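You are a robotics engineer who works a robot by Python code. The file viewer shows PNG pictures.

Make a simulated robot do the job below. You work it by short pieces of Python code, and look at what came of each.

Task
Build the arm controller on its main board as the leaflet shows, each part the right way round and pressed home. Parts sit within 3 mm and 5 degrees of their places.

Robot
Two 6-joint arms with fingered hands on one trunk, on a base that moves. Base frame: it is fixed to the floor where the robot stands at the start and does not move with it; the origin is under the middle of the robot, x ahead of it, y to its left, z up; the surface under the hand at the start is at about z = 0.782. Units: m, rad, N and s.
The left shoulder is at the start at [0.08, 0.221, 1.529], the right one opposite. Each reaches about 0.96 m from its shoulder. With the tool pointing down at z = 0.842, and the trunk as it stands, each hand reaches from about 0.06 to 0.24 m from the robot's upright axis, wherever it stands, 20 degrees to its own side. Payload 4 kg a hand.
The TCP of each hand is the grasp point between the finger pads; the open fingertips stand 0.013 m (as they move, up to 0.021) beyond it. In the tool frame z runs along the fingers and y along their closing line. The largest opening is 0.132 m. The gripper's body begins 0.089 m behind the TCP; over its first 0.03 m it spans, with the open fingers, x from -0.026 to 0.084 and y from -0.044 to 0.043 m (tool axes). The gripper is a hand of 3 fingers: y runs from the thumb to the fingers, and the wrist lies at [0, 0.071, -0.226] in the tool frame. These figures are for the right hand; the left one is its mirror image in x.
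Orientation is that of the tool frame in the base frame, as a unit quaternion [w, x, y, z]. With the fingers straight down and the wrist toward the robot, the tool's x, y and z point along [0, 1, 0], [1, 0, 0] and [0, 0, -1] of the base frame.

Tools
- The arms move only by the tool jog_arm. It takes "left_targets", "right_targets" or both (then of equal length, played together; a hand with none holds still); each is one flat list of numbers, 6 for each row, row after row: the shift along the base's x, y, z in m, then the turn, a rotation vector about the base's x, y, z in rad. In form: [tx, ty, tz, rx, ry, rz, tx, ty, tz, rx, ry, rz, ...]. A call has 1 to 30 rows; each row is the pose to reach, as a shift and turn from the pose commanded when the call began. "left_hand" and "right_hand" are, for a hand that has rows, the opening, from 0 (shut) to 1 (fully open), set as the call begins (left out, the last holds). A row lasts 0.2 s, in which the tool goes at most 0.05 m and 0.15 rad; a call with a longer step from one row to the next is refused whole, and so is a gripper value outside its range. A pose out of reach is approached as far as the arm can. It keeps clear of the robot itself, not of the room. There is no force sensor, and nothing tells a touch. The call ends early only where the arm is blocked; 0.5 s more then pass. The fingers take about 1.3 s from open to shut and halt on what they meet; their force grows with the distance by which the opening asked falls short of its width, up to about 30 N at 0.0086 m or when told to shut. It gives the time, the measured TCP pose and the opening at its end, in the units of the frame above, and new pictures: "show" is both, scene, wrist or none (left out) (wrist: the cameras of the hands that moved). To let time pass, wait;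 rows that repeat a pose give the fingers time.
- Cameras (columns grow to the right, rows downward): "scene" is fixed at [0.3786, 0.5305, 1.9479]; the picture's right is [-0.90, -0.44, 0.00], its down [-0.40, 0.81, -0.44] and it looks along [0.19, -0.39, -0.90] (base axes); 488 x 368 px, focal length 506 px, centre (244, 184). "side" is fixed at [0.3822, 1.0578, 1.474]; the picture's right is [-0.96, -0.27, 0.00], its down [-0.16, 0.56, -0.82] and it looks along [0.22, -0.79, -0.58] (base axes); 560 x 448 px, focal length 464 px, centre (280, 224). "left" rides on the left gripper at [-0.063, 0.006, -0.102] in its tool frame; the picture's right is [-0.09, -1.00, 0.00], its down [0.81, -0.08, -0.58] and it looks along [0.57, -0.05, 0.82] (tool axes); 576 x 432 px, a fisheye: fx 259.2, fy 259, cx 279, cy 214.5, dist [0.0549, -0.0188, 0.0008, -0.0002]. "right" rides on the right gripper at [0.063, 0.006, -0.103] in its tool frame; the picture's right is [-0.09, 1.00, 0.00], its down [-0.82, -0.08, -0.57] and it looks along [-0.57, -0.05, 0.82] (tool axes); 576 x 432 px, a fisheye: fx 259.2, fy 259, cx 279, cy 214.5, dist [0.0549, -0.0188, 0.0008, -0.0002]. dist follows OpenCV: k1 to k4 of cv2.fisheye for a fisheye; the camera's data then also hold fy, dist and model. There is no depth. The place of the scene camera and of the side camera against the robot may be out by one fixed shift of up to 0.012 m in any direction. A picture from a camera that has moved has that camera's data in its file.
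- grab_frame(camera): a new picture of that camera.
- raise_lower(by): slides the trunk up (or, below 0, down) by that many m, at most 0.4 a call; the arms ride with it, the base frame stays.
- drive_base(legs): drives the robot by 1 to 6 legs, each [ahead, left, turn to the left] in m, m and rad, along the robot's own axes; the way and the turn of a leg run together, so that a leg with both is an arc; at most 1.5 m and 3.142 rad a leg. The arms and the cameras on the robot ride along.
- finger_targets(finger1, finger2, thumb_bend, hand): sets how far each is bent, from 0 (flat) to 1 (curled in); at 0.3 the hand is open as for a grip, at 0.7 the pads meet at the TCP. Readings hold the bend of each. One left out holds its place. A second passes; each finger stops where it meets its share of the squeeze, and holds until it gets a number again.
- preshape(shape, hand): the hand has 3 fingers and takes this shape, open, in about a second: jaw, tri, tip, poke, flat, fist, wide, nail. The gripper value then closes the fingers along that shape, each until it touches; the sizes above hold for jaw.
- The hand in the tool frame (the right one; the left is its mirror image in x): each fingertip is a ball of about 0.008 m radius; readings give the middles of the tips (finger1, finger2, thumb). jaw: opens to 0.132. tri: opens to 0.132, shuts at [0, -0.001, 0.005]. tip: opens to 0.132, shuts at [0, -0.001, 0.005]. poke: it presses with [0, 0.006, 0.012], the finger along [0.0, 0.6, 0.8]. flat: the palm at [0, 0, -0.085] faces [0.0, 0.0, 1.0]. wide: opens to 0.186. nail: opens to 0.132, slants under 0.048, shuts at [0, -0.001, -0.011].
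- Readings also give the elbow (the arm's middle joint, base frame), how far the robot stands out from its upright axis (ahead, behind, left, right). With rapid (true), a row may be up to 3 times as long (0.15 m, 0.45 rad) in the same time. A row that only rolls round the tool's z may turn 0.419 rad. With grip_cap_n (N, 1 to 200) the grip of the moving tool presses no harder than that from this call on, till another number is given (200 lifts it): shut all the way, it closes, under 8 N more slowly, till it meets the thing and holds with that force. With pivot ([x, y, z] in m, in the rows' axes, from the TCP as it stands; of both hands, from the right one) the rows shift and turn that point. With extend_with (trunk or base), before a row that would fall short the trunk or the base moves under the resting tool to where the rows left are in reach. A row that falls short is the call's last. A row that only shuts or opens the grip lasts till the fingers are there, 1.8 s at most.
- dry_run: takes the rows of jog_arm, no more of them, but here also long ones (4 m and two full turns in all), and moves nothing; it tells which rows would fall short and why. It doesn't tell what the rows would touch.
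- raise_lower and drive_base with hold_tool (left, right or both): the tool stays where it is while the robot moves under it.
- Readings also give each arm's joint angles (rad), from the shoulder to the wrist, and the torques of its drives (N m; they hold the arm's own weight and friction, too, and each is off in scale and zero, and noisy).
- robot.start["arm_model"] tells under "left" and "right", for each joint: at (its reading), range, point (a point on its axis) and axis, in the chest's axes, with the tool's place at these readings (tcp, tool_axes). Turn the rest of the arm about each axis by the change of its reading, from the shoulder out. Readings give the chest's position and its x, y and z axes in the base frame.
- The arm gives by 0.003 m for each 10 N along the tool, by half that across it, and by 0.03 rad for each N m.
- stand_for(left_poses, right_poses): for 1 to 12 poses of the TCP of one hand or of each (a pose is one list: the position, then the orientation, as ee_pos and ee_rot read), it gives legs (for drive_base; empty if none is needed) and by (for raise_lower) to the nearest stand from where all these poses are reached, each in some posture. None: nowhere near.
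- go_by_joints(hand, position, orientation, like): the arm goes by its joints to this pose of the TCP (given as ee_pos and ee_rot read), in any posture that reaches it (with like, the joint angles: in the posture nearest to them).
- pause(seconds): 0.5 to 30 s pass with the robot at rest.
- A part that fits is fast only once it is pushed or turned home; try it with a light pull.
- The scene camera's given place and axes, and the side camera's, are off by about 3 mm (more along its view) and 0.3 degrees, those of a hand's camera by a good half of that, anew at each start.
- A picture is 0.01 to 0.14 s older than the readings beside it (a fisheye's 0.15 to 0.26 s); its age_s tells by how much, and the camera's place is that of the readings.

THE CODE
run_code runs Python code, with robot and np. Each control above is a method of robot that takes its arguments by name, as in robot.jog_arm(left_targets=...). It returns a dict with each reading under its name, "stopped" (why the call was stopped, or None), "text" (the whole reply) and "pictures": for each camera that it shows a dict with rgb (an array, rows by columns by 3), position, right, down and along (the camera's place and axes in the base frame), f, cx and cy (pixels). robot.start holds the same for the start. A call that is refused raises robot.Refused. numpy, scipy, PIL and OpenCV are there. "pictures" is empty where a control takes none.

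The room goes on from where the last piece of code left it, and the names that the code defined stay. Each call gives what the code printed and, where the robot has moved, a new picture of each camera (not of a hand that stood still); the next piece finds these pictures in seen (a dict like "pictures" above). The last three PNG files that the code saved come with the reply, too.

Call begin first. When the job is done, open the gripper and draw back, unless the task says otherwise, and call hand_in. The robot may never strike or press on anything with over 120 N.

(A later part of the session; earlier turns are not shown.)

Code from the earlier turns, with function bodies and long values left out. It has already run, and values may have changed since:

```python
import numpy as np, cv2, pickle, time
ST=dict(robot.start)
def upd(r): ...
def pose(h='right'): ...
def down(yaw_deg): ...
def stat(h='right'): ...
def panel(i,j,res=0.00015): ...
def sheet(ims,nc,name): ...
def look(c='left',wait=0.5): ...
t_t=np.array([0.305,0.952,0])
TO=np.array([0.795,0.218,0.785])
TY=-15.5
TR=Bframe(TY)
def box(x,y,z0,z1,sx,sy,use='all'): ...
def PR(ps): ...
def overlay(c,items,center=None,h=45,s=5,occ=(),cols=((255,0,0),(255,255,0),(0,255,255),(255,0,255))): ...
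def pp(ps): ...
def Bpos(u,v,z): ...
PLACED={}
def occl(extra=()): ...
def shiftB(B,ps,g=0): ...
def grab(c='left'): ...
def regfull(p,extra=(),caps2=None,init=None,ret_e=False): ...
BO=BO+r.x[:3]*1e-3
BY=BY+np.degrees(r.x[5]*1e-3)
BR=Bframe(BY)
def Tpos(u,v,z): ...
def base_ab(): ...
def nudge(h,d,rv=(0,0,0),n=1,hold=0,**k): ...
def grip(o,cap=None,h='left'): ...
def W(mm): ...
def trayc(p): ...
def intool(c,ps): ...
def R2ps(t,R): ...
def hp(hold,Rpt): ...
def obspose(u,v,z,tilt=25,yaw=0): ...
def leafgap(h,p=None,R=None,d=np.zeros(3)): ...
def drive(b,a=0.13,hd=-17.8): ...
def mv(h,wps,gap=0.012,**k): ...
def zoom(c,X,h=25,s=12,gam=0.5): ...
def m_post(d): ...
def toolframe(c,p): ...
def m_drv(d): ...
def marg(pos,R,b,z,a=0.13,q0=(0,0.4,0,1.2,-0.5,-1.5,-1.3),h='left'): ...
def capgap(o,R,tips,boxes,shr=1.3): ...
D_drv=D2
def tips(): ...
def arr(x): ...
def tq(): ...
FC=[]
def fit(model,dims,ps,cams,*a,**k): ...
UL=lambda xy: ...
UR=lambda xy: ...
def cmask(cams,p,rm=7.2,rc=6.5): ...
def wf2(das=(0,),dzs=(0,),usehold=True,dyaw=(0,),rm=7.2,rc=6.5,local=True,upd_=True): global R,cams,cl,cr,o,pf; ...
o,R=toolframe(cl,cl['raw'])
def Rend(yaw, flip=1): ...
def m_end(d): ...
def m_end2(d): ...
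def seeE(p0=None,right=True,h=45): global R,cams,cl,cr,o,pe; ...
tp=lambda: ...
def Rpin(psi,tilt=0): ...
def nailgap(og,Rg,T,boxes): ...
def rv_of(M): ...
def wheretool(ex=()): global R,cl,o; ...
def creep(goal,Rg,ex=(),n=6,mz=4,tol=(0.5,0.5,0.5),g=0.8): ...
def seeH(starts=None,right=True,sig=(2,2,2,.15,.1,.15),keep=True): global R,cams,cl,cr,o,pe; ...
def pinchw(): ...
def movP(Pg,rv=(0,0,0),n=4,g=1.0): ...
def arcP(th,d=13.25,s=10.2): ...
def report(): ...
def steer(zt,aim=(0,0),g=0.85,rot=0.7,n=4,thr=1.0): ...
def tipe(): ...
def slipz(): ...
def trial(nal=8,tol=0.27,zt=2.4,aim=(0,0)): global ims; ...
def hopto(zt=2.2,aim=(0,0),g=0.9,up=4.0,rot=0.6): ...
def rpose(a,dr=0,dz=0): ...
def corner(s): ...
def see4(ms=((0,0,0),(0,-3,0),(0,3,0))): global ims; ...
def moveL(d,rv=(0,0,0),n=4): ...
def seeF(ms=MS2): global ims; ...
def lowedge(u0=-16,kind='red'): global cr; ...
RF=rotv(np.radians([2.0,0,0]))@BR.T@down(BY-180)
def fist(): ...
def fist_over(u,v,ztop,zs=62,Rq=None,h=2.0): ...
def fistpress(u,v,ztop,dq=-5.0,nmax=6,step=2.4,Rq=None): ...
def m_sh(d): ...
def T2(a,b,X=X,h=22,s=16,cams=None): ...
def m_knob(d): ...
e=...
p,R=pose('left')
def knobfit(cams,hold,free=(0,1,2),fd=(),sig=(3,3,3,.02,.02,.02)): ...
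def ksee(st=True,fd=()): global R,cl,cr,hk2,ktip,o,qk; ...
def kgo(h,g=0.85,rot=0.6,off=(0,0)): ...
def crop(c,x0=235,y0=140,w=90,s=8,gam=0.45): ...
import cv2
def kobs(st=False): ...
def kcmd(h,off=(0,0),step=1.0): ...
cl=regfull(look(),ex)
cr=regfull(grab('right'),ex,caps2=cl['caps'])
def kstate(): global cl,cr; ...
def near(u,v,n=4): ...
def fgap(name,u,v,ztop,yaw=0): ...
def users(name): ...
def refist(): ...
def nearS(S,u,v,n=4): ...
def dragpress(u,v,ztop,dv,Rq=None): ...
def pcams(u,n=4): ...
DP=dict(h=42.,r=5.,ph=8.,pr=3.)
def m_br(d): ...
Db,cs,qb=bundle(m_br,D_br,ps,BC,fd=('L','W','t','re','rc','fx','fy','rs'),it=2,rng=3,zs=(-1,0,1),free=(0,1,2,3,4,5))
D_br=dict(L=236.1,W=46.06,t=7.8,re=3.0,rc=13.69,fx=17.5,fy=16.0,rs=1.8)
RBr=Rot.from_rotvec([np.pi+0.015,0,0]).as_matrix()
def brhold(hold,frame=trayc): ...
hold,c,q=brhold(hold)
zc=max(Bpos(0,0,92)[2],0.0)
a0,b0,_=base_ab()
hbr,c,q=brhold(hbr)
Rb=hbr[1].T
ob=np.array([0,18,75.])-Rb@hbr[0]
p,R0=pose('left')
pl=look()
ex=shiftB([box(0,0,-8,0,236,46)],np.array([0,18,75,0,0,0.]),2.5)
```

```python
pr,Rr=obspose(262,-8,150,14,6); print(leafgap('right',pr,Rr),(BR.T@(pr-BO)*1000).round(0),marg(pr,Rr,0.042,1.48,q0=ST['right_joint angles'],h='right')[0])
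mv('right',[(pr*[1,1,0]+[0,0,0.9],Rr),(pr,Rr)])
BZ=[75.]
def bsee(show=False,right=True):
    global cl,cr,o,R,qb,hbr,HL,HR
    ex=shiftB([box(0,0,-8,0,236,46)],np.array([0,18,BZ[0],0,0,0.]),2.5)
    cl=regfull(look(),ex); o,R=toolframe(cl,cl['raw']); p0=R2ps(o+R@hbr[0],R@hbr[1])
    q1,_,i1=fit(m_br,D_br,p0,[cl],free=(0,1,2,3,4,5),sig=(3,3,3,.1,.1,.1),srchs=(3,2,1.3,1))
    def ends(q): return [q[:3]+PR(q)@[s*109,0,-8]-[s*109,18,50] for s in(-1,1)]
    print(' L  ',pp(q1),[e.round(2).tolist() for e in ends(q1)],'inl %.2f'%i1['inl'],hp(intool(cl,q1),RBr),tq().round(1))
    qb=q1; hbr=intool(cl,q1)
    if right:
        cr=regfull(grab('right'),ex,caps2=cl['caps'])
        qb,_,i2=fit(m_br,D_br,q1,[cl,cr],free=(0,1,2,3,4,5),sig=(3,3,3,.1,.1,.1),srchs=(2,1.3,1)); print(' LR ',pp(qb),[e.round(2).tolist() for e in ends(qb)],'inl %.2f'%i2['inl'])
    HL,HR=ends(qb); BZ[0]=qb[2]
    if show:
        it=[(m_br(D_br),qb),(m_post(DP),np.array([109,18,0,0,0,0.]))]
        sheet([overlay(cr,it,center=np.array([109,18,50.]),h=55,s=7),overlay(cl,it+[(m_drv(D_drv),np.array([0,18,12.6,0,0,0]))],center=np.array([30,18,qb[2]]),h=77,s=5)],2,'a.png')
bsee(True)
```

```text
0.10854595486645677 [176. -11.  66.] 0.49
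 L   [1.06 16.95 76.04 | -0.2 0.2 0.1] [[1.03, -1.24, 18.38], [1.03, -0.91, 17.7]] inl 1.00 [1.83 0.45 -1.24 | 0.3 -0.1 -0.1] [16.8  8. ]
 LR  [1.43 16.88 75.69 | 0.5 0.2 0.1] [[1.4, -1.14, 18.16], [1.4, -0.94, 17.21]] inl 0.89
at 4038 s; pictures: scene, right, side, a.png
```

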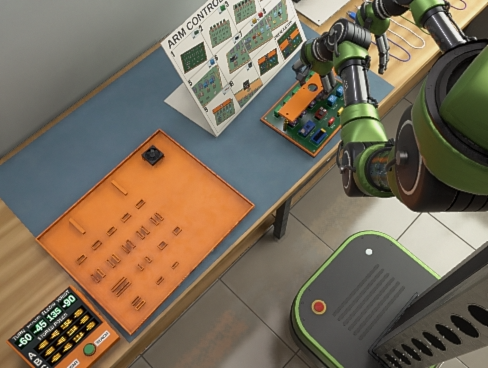

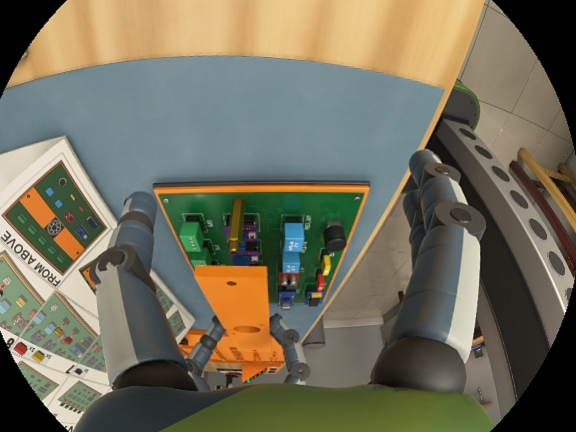

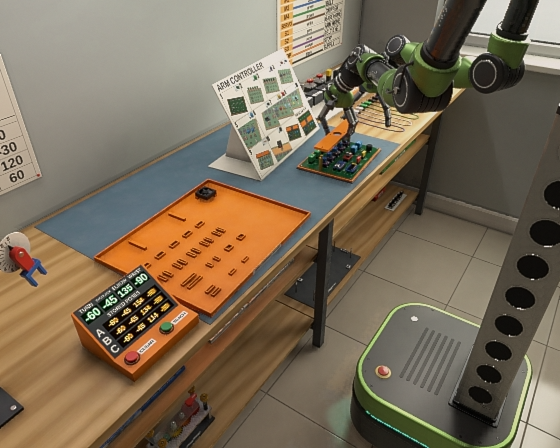

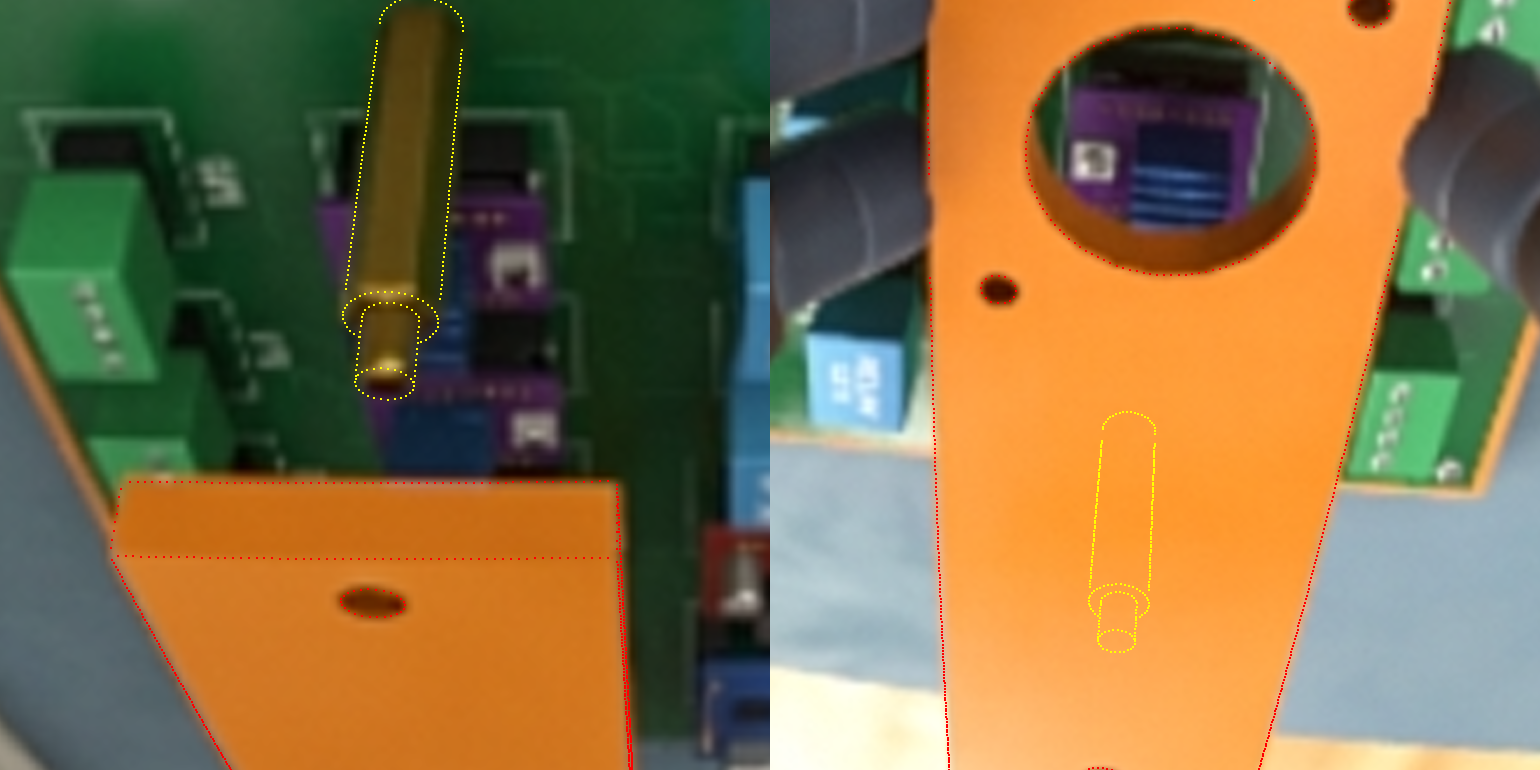

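```python
BS=dict(cum=np.zeros(3),obs=[(HL+HR)/2])
def bobs(show=False):
    bsee(show); BS['obs'].append((HL+HR)/2-BS['cum']); print('      est',(np.mean(BS['obs'][-4:],0)+BS['cum']).round(2))
def bcmd(h,off=(0,0),step=1.0,rv=(0,0,0)):
    e=np.mean(BS['obs'][-4:],0)+BS['cum']; d=np.r_[off,h]-e; BS['cum']=BS['cum']+d; BZ[0]=58+h
    nudge('left',BR@d/1000,BR@np.radians(rv),n=max(2,int(abs(d[2])/step)))
bcmd(7,step=2); bobs(); bcmd(4); bobs(); bcmd(2.3); bobs(True)
```

```text
L   [-1.36 17.91 65.27 | -0.1 0.3 0.1] [[-1.39, -0.26, 7.75], [-1.39, 0.05, 6.79]] inl 0.99 [1.74 0.43 -1.13 | 0.4 -0.1 -0.0] [16.3  8.2]
 LR  [-1.04 17.87 64.95 | 0.2 0.3 0.0] [[-1.08, -0.17, 7.46], [-1.08, -0.04, 6.45]] inl 0.86
      est [-0.54 -0.05  6.98]
 L   [-0.43 17.25 62.08 | -0.2 0.3 0.1] [[-0.46, -0.99, 4.59], [-0.47, -0.55, 3.57]] inl 0.99 [1.78 0.44 -1.14 | 0.3 -0.1 -0.0] [16.4  8.1]
 LR  [-0.18 17.19 61.83 | 0.4 0.3 0.1] [[-0.22, -0.91, 4.39], [-0.22, -0.6, 3.27]] inl 0.82
      est [-0.07 -0.25  3.94]
 L   [0.06 17.86 60.28 | -0.3 0.3 0.1] [[0.02, -0.29, 2.81], [0.02, -0.07, 1.76]] inl 0.99 [1.78 0.44 -1.15 | 0.3 -0.1 -0.1] [16.8  8.1]
 LR  [0.33 17.77 60.01 | 0.6 0.3 0.0] [[0.29, -0.2, 2.53], [0.29, -0.09, 1.5]] inl 0.85
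      est [ 0.07 -0.04  2.23]
at 4042 s; pictures: scene, left, side, a.png
```

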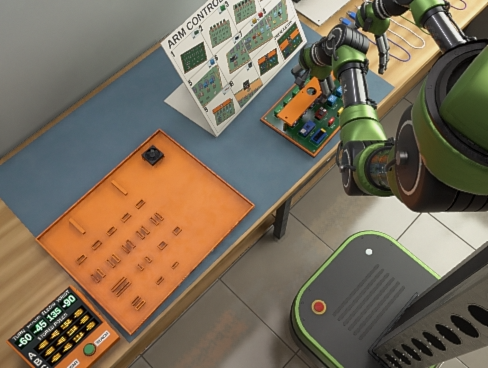

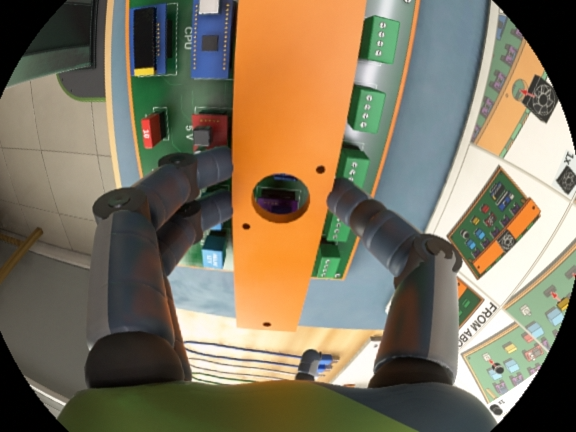

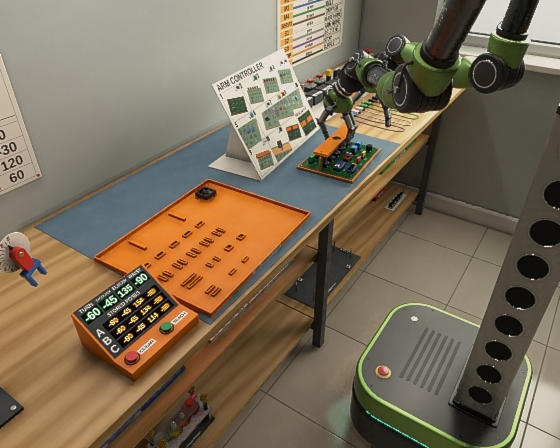

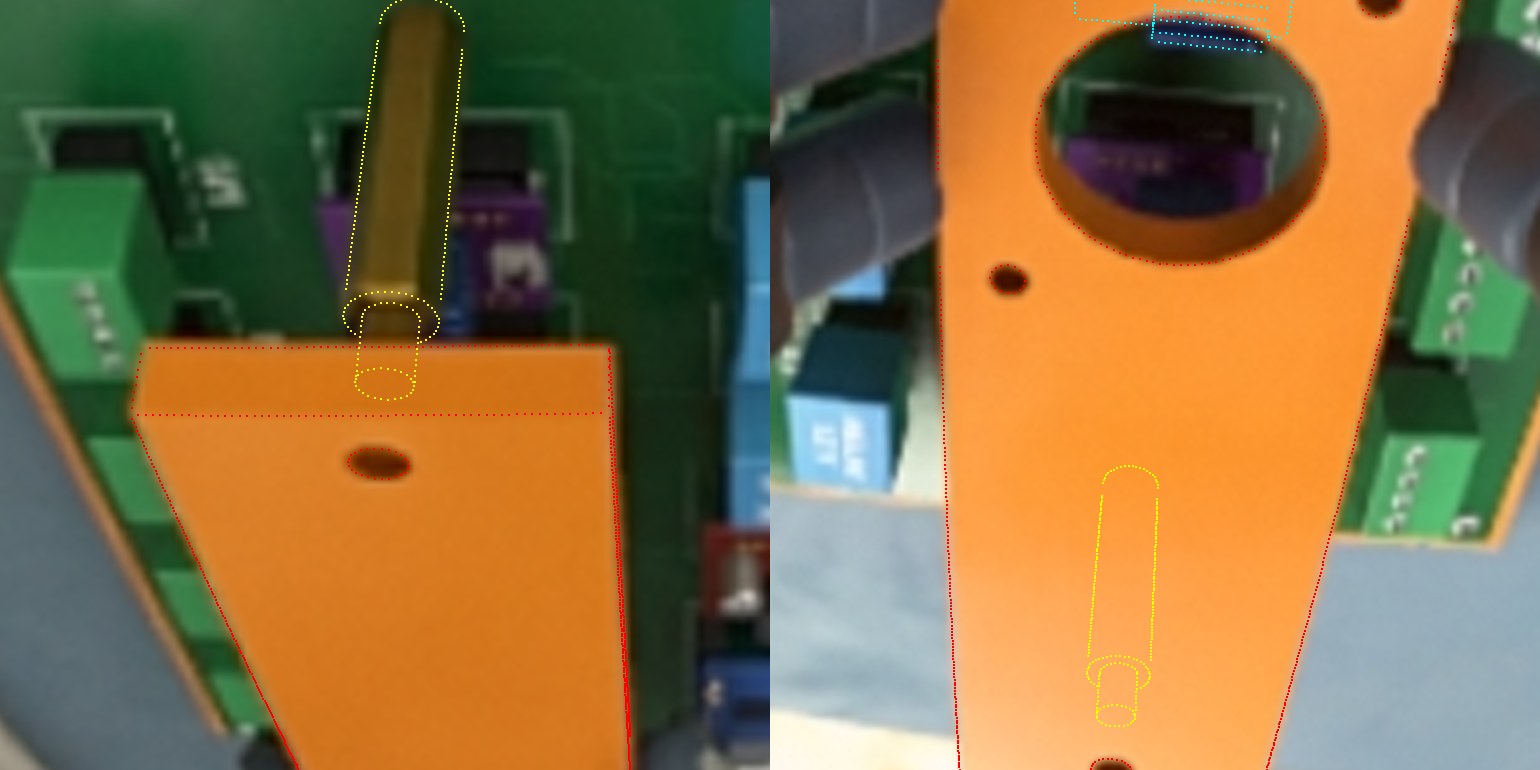

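```python
for h in(0.3,-1.7,-3.7):
    bcmd(h,step=0.7); bobs(h<-3)
    if max(HL[2],HR[2])>h+2.0: bsee(True); print('an end hangs'); break
```

```text
L   [0.34 18.16 58.28 | -0.2 0.3 0.1] [[0.3, -0.03, 0.81], [0.3, 0.31, -0.24]] inl 0.99 [1.76 0.44 -1.14 | 0.3 -0.1 -0.0] [16.6  8.2]
 LR  [0.61 18.10 58.04 | 0.4 0.3 0.1] [[0.57, 0.05, 0.6], [0.56, 0.27, -0.53]] inl 0.85
      est [ 0.01 -0.05  0.2 ]
 L   [0.09 18.22 57.93 | -0.1 0.1 0.1] [[0.08, 0.07, 0.08], [0.08, 0.32, -0.23]] inl 0.99 [1.63 0.40 -0.93 | 0.3 -0.3 -0.1] [16.5  8. ]
 LR  [0.48 18.17 57.56 | 0.5 0.1 0.0] [[0.47, 0.15, -0.26], [0.47, 0.33, -0.62]] inl 0.86
      est [ 0.25 -0.01 -1.44]
 L   [0.02 18.15 54.45 | -0.2 0.2 0.1] [[-0.02, -0.01, -3.09], [-0.02, 0.27, -4.0]] inl 1.00 [1.72 0.43 -1.11 | 0.4 -0.2 -0.1] [16.5  8.1]
 LR  [0.25 18.09 54.22 | 0.4 0.2 0.0] [[0.22, 0.09, -3.32], [0.22, 0.21, -4.24]] inl 0.86
      est [ 0.17  0.14 -3.67]
at 4046 s; pictures: scene, left, side, a.png
```

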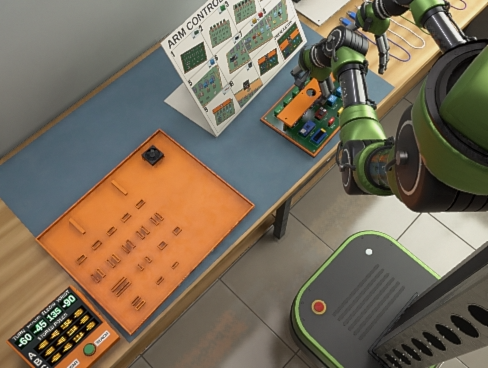

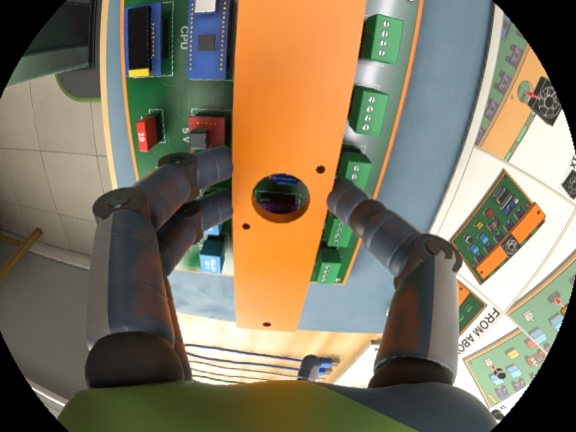

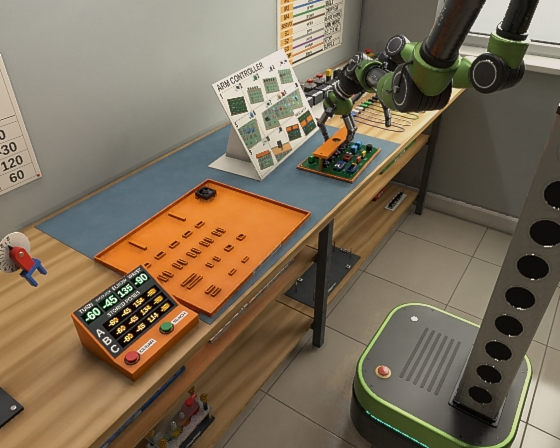

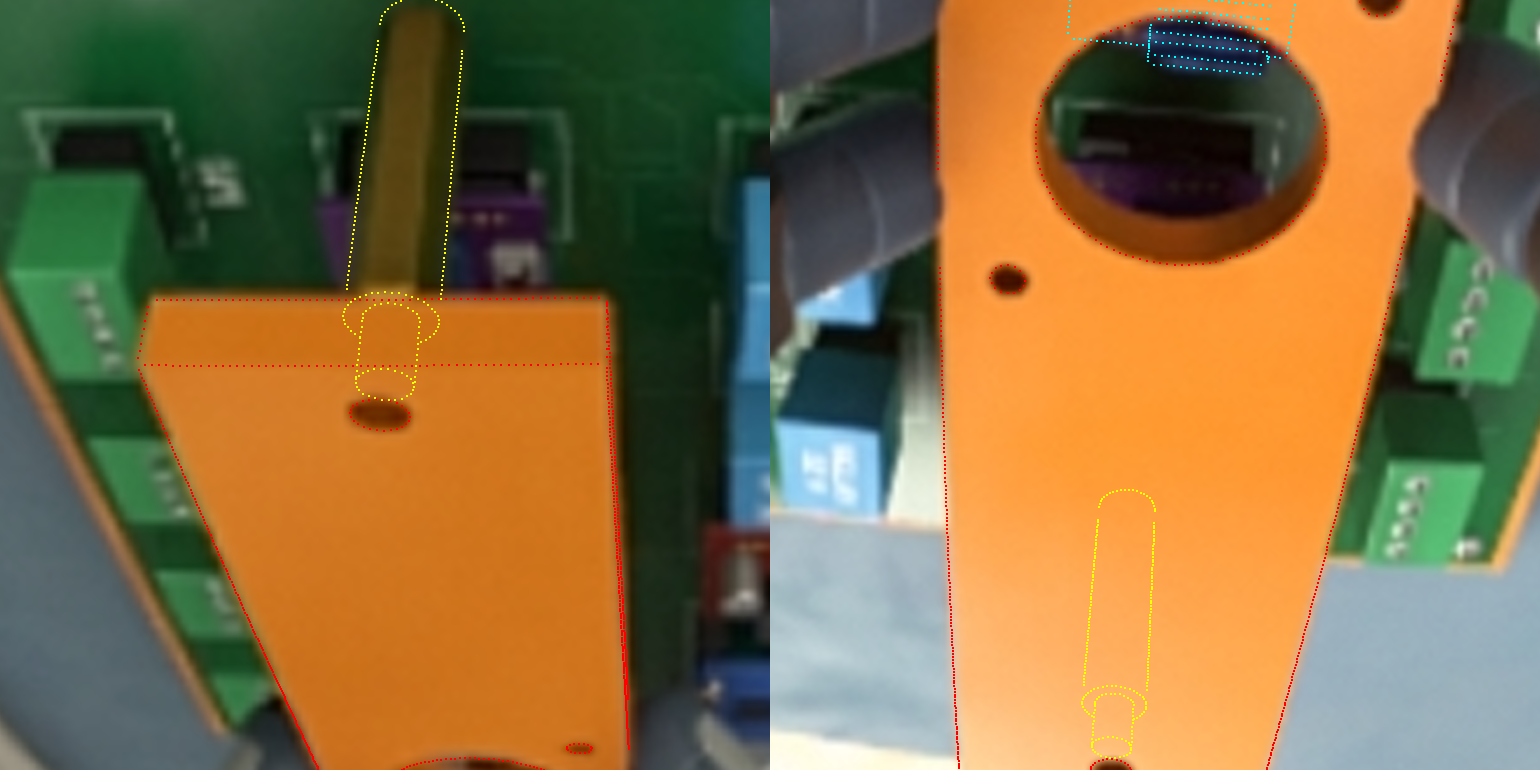

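```python
for h in(-6,-8,-9.5):
    bcmd(h,off=(0.15,0.1),step=0.7); bobs(h<-9)
    print('gap',capgap(o,R,ST['left_fingertips'],occl()))
    if max(HL[2],HR[2])>h+2.5: bsee(True); print('an end hangs'); break
```

```text
L   [-0.33 17.91 52.12 | -0.1 0.2 0.1] [[-0.36, -0.26, -5.52], [-0.36, 0.05, -6.24]] inl 0.98 [1.75 0.45 -1.17 | 0.3 -0.2 -0.1] [16.3  8. ]
 LR  [-0.08 17.88 51.86 | 0.4 0.2 0.1] [[-0.1, -0.17, -5.83], [-0.1, 0.04, -6.44]] inl 0.94
      est [ 0.14  0.11 -5.93]
gap [23.  21.6 17.5]
 L   [-0.61 17.60 50.69 | 0.1 0.1 0.0] [[-0.62, -0.39, -7.14], [-0.62, -0.39, -7.49]] inl 0.97 [2.08 0.44 -0.83 | 0.5 -0.2 -0.1] [14.1  6.8]
 LR  [-0.34 17.54 50.44 | 0.6 0.2 -0.0] [[-0.36, -0.3, -7.26], [-0.36, -0.46, -7.86]] inl 0.93
      est [-0.01 -0.04 -7.76]
gap [21.5 19.7 16. ]
 L   [-0.28 17.95 50.72 | 0.1 0.1 -0.0] [[-0.29, -0.0, -7.11], [-0.29, -0.07, -7.45]] inl 0.99 [1.98 0.45 -0.38 | 0.5 -0.2 -0.1] [13.   5.8]
 LR  [-0.02 17.91 50.50 | 0.8 0.1 -0.0] [[-0.03, 0.05, -7.24], [-0.04, -0.01, -7.77]] inl 0.92
      est [ 0.05  0.02 -9.17]
gap [21.1 19.6 15.5]
at 4051 s; pictures: scene, left, side, a.png
```

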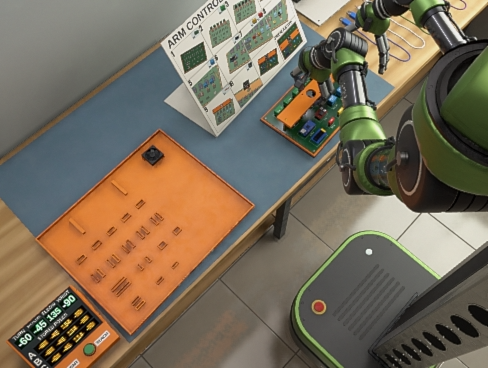

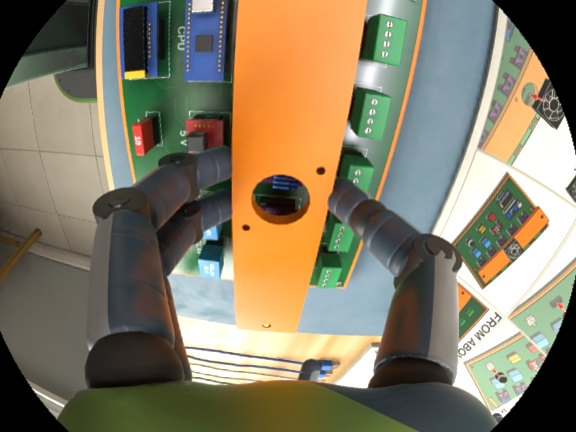

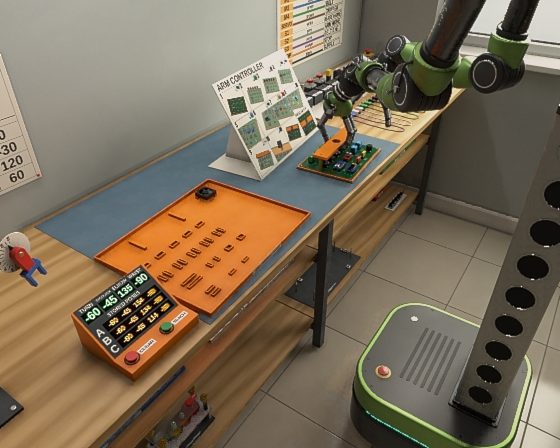

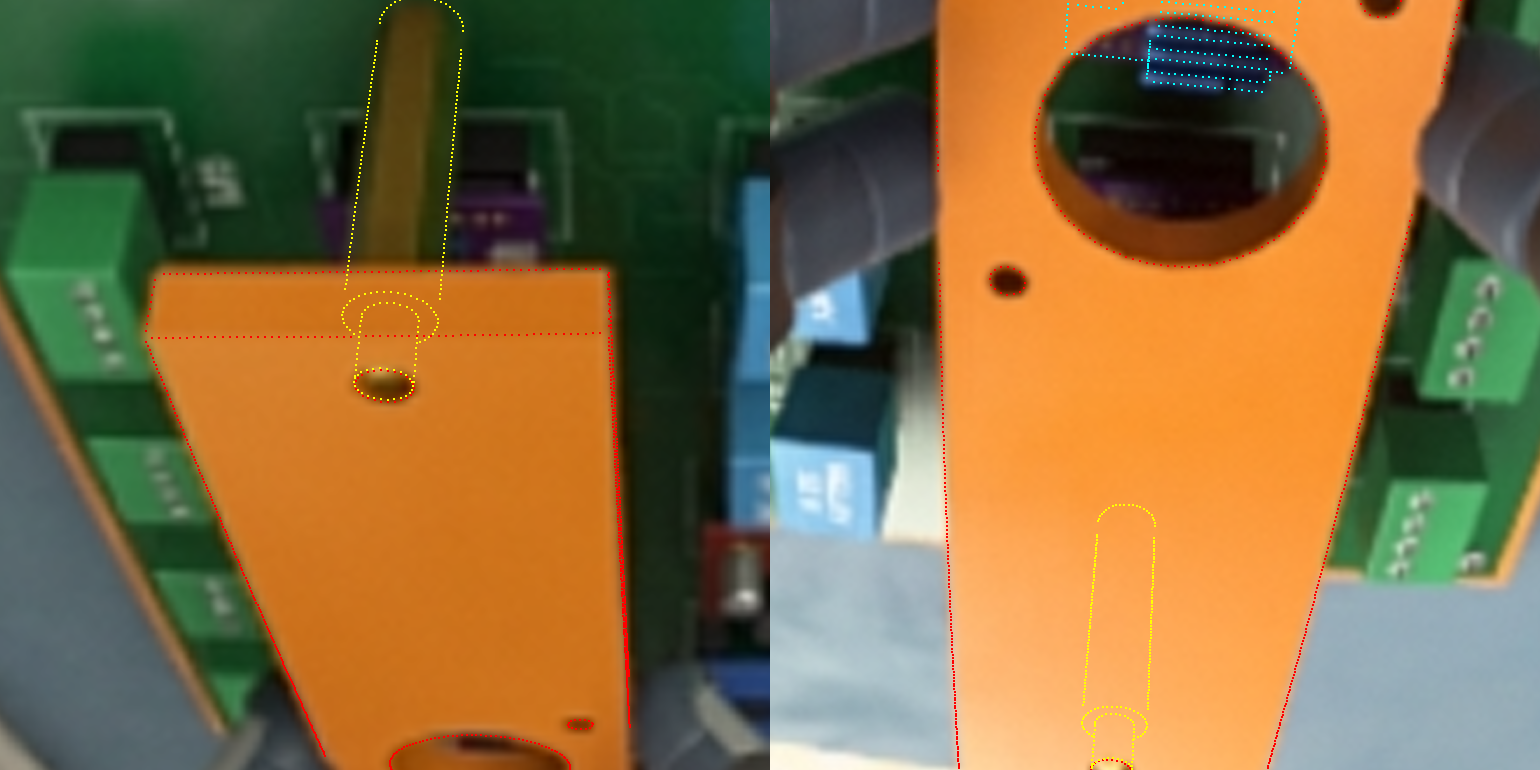

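```python
nudge('left',[0,0,0.0015],n=2)
grip(W(54),10); upd(robot.pause(seconds=0.7)); nudge('left',[0,0,0.026],n=6)
PLACED['bridge']=shiftB([box(0,0,-8,0,236,46)],np.array([0,18,50.2,0,0,0.]))
def brver(cams):
    keep=PLACED.pop('bridge'); p0=np.array([0,18,50.3,0,0,0.])
    q,_,inf=fit(m_br,D_br,p0,cams,free=(0,1,2,3,4,5),sig=(3,3,3,.1,.1,.1),srchs=(2,1.3,1),occ=[b for k in PLACED if k=='fan' for b in PLACED[k]]); PLACED['bridge']=keep
    print('bridge',pp(q),'ends z',[(q[:3]+PR(q)@[s*109,0,0])[2].round(2) for s in(-1,1)],inf); return q
grip(W(80),200); wheretool(); cr=regfull(grab('right'),caps2=cl['caps']); brver([cl,cr])
pr,Rr=obspose(320,-20,175,14,6); mv('right',[(pr,Rr)]); stat()
```

```text
bridge [0.05 17.99 50.51 | 1.1 0.1 -0.0] ends z [np.float64(50.76), np.float64(50.25)] {'n': 1609, 'inl': 0.87, 'med': 0.2}
right [ 0.4784 -0.5002  0.8845] yaw 172.6 z [ 0.0341  0.2438 -0.9692] w 0.1317 q [ 0.569  0.054  0.     1.625  0.642 -1.307  2.426] chest [0.1386, -0.0017, 1.4773] t 4057.4
at 4057 s; pictures: scene, right, left, side
```

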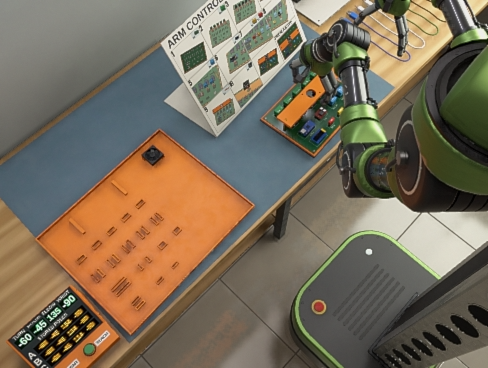

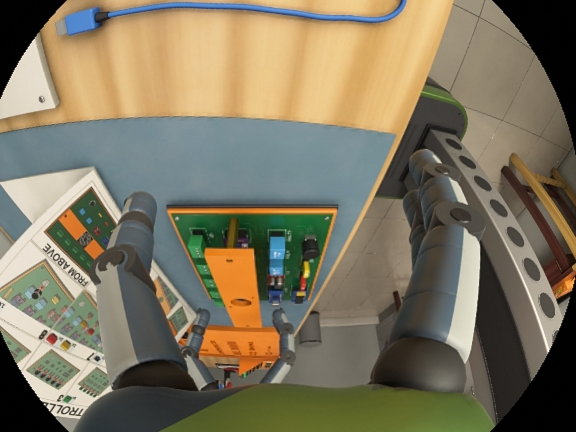

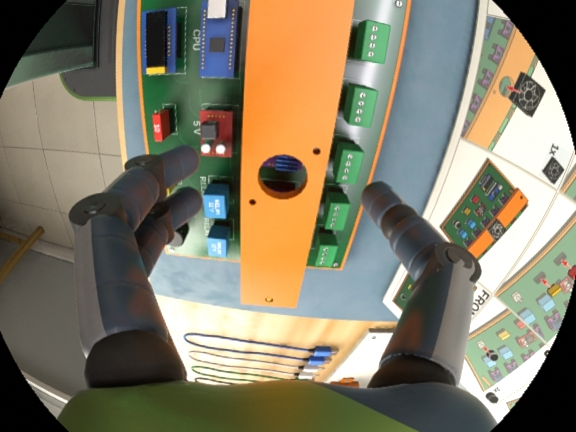

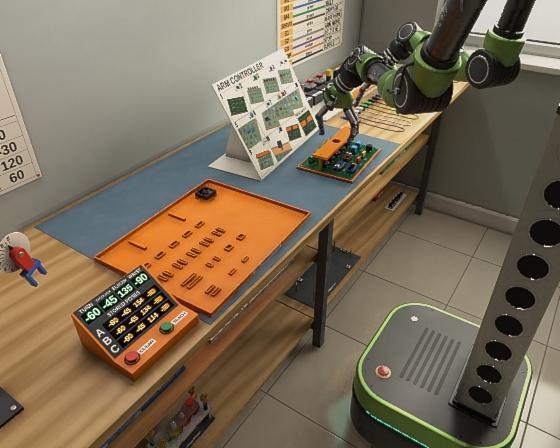

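```python
mv('left',[(Bpos(0,18,82),BR@RF)],step=0.02)
print([round(marg(Bpos(u,19,63),BR@RF,0.042,1.48)[0],2) for u in(102,-102)])
refist(); fistpress(101.5,17,51.5,dq=-5)
refist(); fistpress(-102.5,17,51.5,dq=-5)
```

```text
[0.53, 0.72]
  at [103.6  18.2  74.9] err [-1.5  0.1 -9.2] [-0.   0.2 -0.3] [[-1.2, 3.6], [-1.0, 2.8], [0.6, 1.1]]
  at [102.9  18.1  66.5] err [-0.8  0.2 -0.8] [ 0.1  0.3 -0.3] [[-1.2, 3.6], [-1.0, 2.8], [0.6, 1.1]]
  at [102.5  18.8  66.4] err [-0.4 -0.5 -0.7] [ 0.   0.2 -0.3] [[-1.2, 3.6], [-1.0, 2.8], [0.6, 1.1]]
    push 2.4 [102.8  19.   64. ] [-0.2  0. ]
    push 4.8 [100.   19.1  63. ] [-1.3 -0.9]
    push 7.2 [100.1  18.7  62.4] [-2.8 -1.8]
    push 9.6 [102.1  18.1  61.8] [-3.6 -2.8]
    push 12.0 [102.5  18.3  61.3] [-6.  -3.9]
    push 14.4 [102.5  18.4  61.3] [-8.3 -5.3]
  at [-100.4   16.6   74. ] err [-1.5  1.7 -8.3] [-0.2 -0.   0.1] [[-0.3, 2.6], [0.8, 3.0], [1.0, -0.5]]
  at [-101.2   18.4   67.5] err [-0.7 -0.1 -1.8] [-0.3  0.   0. ] [[-0.3, 2.6], [0.8, 3.0], [1.0, -0.5]]
  at [-101.9   18.1   66.7] err [-0.   0.2 -1. ] [-0.2  0.1  0.1] [[-0.3, 2.6], [0.8, 3.0], [1.0, -0.5]]
    push 2.4 [-102.3   17.9   64.2] [ 0.4 -0.2]
    push 4.8 [-101.8   18.4   62.9] [-0.4 -1. ]
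    push 7.2 [-101.9   18.3   62.7] [-1.3 -2.3]
    push 9.6 [-101.8   17.9   62.2] [-2.7 -3.7]
    push 12.0 [-101.9   17.4   61.8] [-4.2 -5.2]
at 4101 s; pictures: scene, left, side
```

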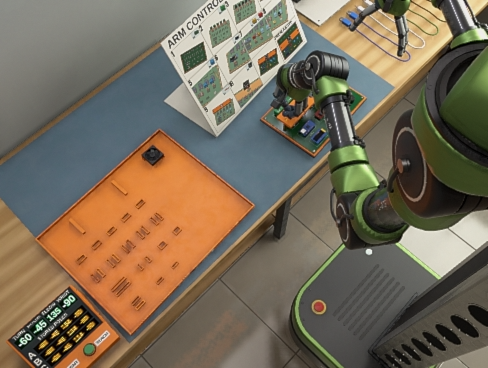

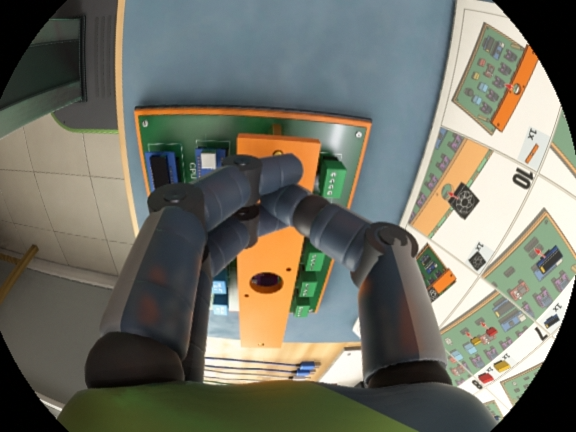

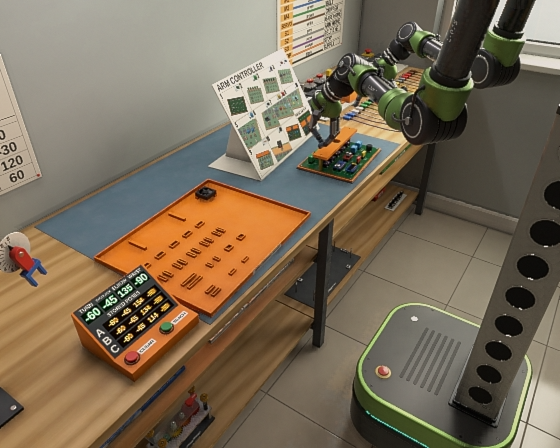

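```python
grip(W(54),200)
def brpull(u):
    Rq=RBr.T; og=np.array([u,17.6,51.3])
    p,R0=pose('left'); mv('left',[(p*[1,1,0]+[0,0,Bpos(0,0,80)[2]],R0),(Bpos(u,17.6,80),BR@Rq)],step=0.02)
    wheretool(); cr=regfull(grab('right'),caps2=cl['caps']); brver([cl,cr])
    creep(og+[0,0,21],Rq,n=3,mz=8,tol=(1.5,0.8,2)); creep(og+[0,0,8],Rq,n=4,mz=8,tol=(1.5,0.8,2)); creep(og,Rq,n=4,mz=5,tol=(1.5,0.7,0.8))
    grip(W(40),3); upd(robot.pause(seconds=1.5))
    def st():
        wheretool(); cr=regfull(grab('right'),caps2=cl['caps']); print('   tool',o.round(1),tq().round(1),tips(),end=' '); brver([cl,cr])
    st()
    for i in range(2): nudge('left',[0,0,0.0015],n=2); st()
    grip(W(54),10); upd(robot.pause(seconds=0.7)); nudge('left',[0,0,0.026],n=6)
brpull(-80)
```

```text
bridge [-0.15 18.13 50.30 | 0.6 0.2 -0.0] ends z [np.float64(50.6), np.float64(49.99)] {'n': 1675, 'inl': 0.86, 'med': 0.18}
  at [-80.   15.2  80.2] err [ 0.   2.4 -7.9] [-0.3 -0.4  0.1] [[33.4, 6.3], [35.1, 4.9], [-36.2, 4.4]]
  at [-79.2  17.1  74.8] err [-0.8  0.5 -2.5] [-0.3 -0.4  0.1] [[33.4, 6.3], [35.1, 4.9], [-36.2, 4.4]]
  at [-80.   17.5  72.3] err [ 0.   0.1 -0. ] [-0.3 -0.5  0.1] [[33.4, 6.3], [35.1, 4.9], [-36.2, 4.4]]
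  at [-80.1  17.5  72.3] err [  0.1   0.1 -13. ] [-0.3 -0.5  0.1] [[33.4, 6.3], [35.1, 4.9], [-36.2, 4.4]]
  at [-80.1  17.6  64.3] err [ 0.1  0.  -5. ] [-0.3 -0.4  0.1] [[33.4, 6.3], [35.1, 4.9], [-36.2, 4.4]]
  at [-80.6  18.1  60.1] err [ 0.6 -0.5 -0.8] [-0.3 -0.4  0.1] [[33.4, 6.3], [35.1, 4.9], [-36.2, 4.4]]
  at [-80.6  18.2  60.2] err [ 0.6 -0.6 -8.9] [-0.3 -0.4  0. ] [[33.4, 6.3], [35.1, 4.9], [-36.2, 4.4]]
  at [-80.   17.6  56.1] err [-0.  -0.  -4.8] [-0.2 -0.4  0.1] [[33.4, 6.3], [35.1, 4.9], [-36.2, 4.4]]
  at [-80.3  17.3  51.7] err [ 0.3  0.3 -0.4] [-0.2 -0.4  0.1] [[33.4, 6.3], [35.1, 4.9], [-36.2, 4.4]]
   tool [-80.2  17.3  51.5] [13.4  8. ] [[29.6, 4.2], [29.2, 5.6], [-30.5, 3.5]] bridge [-0.07 17.94 50.32 | 0.6 0.1 -0.1] ends z [np.float64(50.52), np.float64(50.12)] {'n': 1632, 'inl': 0.84, 'med': 0.16}
   tool [-80.1  17.3  53.1] [15.2  9.4] [[29.6, 4.2], [29.2, 5.6], [-30.5, 3.5]] bridge [-0.04 17.86 50.27 | 0.6 0.1 -0.1] ends z [np.float64(50.53), np.float64(50.0)] {'n': 1615, 'inl': 0.85, 'med': 0.16}
   tool [-80.   17.5  54.5] [15.2  9.5] [[29.6, 4.2], [29.2, 5.6], [-30.5, 3.5]] bridge [-0.14 17.95 50.30 | 0.7 0.2 -0.0] ends z [np.float64(50.73), np.float64(49.86)] {'n': 1599, 'inl': 0.84, 'med': 0.18}
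at 4126 s; pictures: scene, left, side
```

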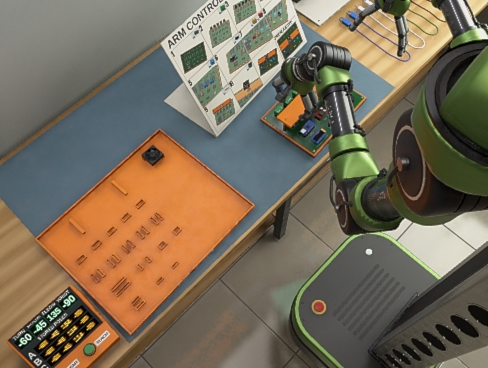

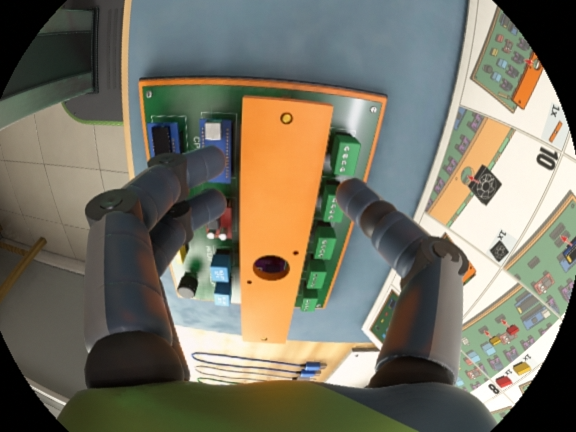

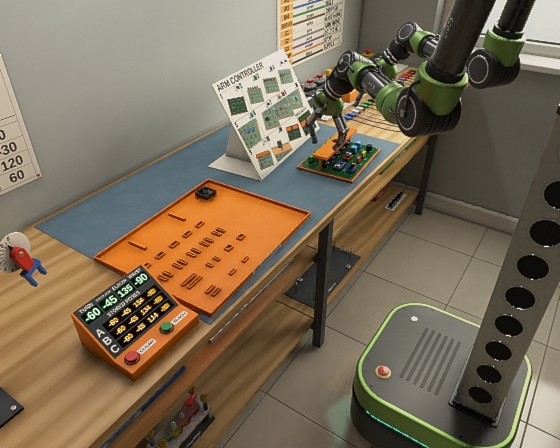

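```python
brpull(70)
wheretool(); cr=regfull(grab('right'),caps2=cl['caps']); brver([cl,cr])
sheet([zoom(cr,np.array([109,18,46.]),h=45,s=9,gam=0.8)],1,'a.png')
```

```text
bridge [-0.18 18.21 50.33 | 0.2 -0.1 -0.1] ends z [np.float64(50.22), np.float64(50.45)] {'n': 1178, 'inl': 0.82, 'med': 0.17}
  at [70.9 17.6 79. ] err [-0.9  0.  -6.7] [ 0.2 -0.  -0.4] [[35.0, 5.9], [35.0, 5.8], [-36.8, 3.2]]
  at [70.1 16.7 74.6] err [-0.1  0.9 -2.3] [ 0.2 -0.1 -0.4] [[35.0, 5.9], [35.0, 5.8], [-36.8, 3.2]]
  at [69.9 17.8 72.7] err [ 0.1 -0.2 -0.4] [ 0.1 -0.1 -0.4] [[35.0, 5.9], [35.0, 5.8], [-36.8, 3.2]]
  at [70.  17.8 72.8] err [  0.   -0.2 -13.5] [ 0.1 -0.1 -0.4] [[35.0, 5.9], [35.0, 5.8], [-36.8, 3.2]]
  at [70.2 17.2 64.4] err [-0.2  0.4 -5.1] [ 0.2 -0.1 -0.4] [[35.0, 5.9], [35.0, 5.8], [-36.8, 3.2]]
  at [69.1 17.4 60.9] err [ 0.9  0.2 -1.6] [ 0.1 -0.1 -0.4] [[35.0, 5.9], [35.0, 5.8], [-36.8, 3.2]]
  at [69.1 17.4 60.8] err [ 0.9  0.2 -9.5] [ 0.1 -0.1 -0.4] [[35.0, 5.9], [35.0, 5.8], [-36.8, 3.2]]
  at [70.  17.4 55.6] err [ 0.   0.2 -4.3] [ 0.2 -0.  -0.4] [[35.0, 5.9], [35.0, 5.8], [-36.8, 3.2]]
  at [70.2 17.5 51.8] err [-0.2  0.1 -0.5] [ 0.1 -0.  -0.4] [[35.0, 5.9], [35.0, 5.8], [-36.8, 3.2]]
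   tool [70.2 17.5 51.5] [19.5  7.6] [[30.2, 4.8], [30.4, 5.5], [-29.9, 3.6]] bridge [-0.04 17.98 50.44 | 0.5 0.0 -0.1] ends z [np.float64(50.48), np.float64(50.39)] {'n': 1043, 'inl': 0.86, 'med': 0.19}
   tool [70.3 17.7 52.5] [21.2  8.6] [[30.2, 4.8], [30.4, 5.5], [-29.9, 3.6]] bridge [-0.07 18.06 50.56 | 0.5 0.0 -0.1] ends z [np.float64(50.62), np.float64(50.5)] {'n': 1018, 'inl': 0.85, 'med': 0.18}
   tool [68.8 17.8 53.5] [21.4  8.7] [[30.2, 4.8], [29.5, 6.0], [-29.9, 3.6]] bridge [-0.04 17.88 50.53 | 1.5 0.1 -0.1] ends z [np.float64(50.74), np.float64(50.32)] {'n': 866, 'inl': 0.69, 'med': 0.18}
bridge [-0.08 18.10 50.36 | 0.2 0.0 -0.1] ends z [np.float64(50.41), np.float64(50.31)] {'n': 1180, 'inl': 0.83, 'med': 0.17}
at 4149 s; pictures: scene, left, side, a.png
```

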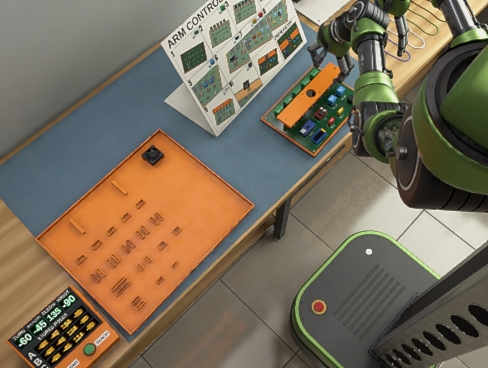

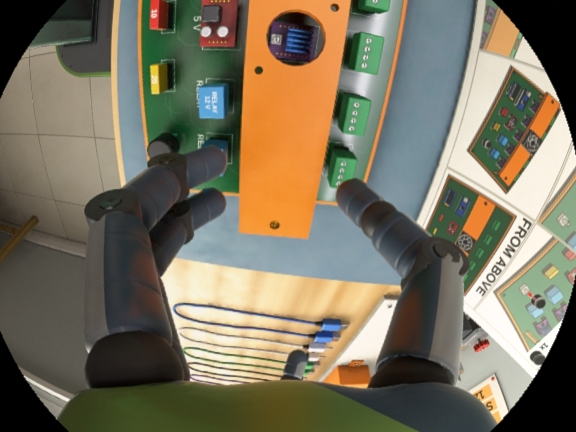

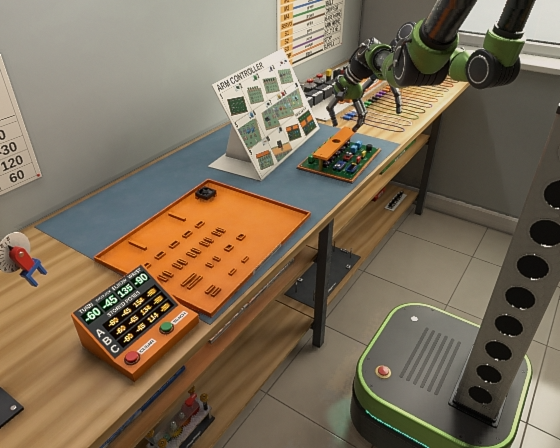

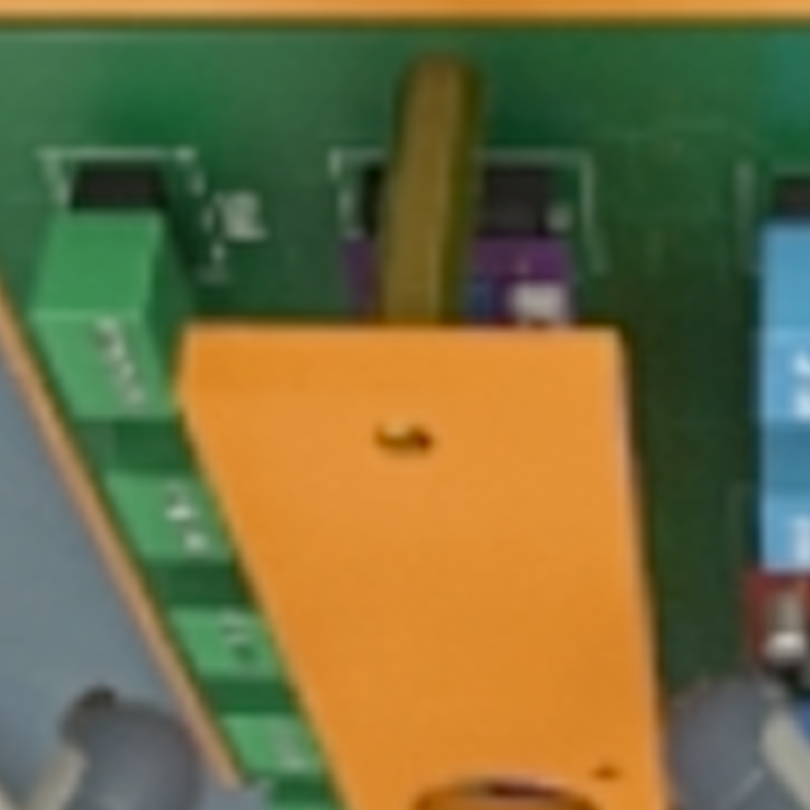

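```python
a=arr(panel(1,2)); b=arr(panel(3,2))
def up(im,x0,y0,w,s): return cv2.resize((255*(im[y0:y0+w,x0:x0+w]/255.)**0.6).astype(np.uint8),None,fx=s,fy=s,interpolation=cv2.INTER_CUBIC)
sheet([up(a,230,220,300,2.4),up(a,550,15,150,4.8),up(b,265,220,150,4.8)],3,'a.png')
for b_ in(0.2,0.28,0.36,0.44):
    print(b_,[(y,round(marg(Tpos(135,125,22),down(TY+y),b_,1.46)[0],2)) for y in(0,-45,-90,-135,-180)])
print([(y,round(float(leafgap('left',Tpos(135,125,22),down(TY+y))),3)) for y in(0,-45,-90,-135,-180)])
print(len(FC),[c['position'].round(0).tolist() for c in FC])
sheet([zoom(c,np.array([135,125,12.]),h=40,s=8,gam=0.5) for c in FC[:6]],3,'b.png')
```

```text
0.2 [(0, -1), (-45, -1), (-90, -1), (-135, -1), (-180, 0.25)]
0.28 [(0, -1), (-45, -1), (-90, -1), (-135, -1), (-180, 0.38)]
0.36 [(0, -1), (-45, -1), (-90, -1), (-135, -1), (-180, -1)]
0.44 [(0, -1), (-45, -1), (-90, -1), (-135, -1), (-180, -1)]
[(0, 0.067), (-45, 0.046), (-90, 0.042), (-135, 0.085), (-180, 0.104)]
7 [[-95.0, -128.0, 166.0], [-136.0, -121.0, 168.0], [-173.0, -121.0, 161.0], [-121.0, -163.0, 161.0], [-121.0, -75.0, 162.0], [-72.0, -127.0, 157.0], [-121.0, -156.0, 158.0]]
at 4149 s; pictures: b.png
```

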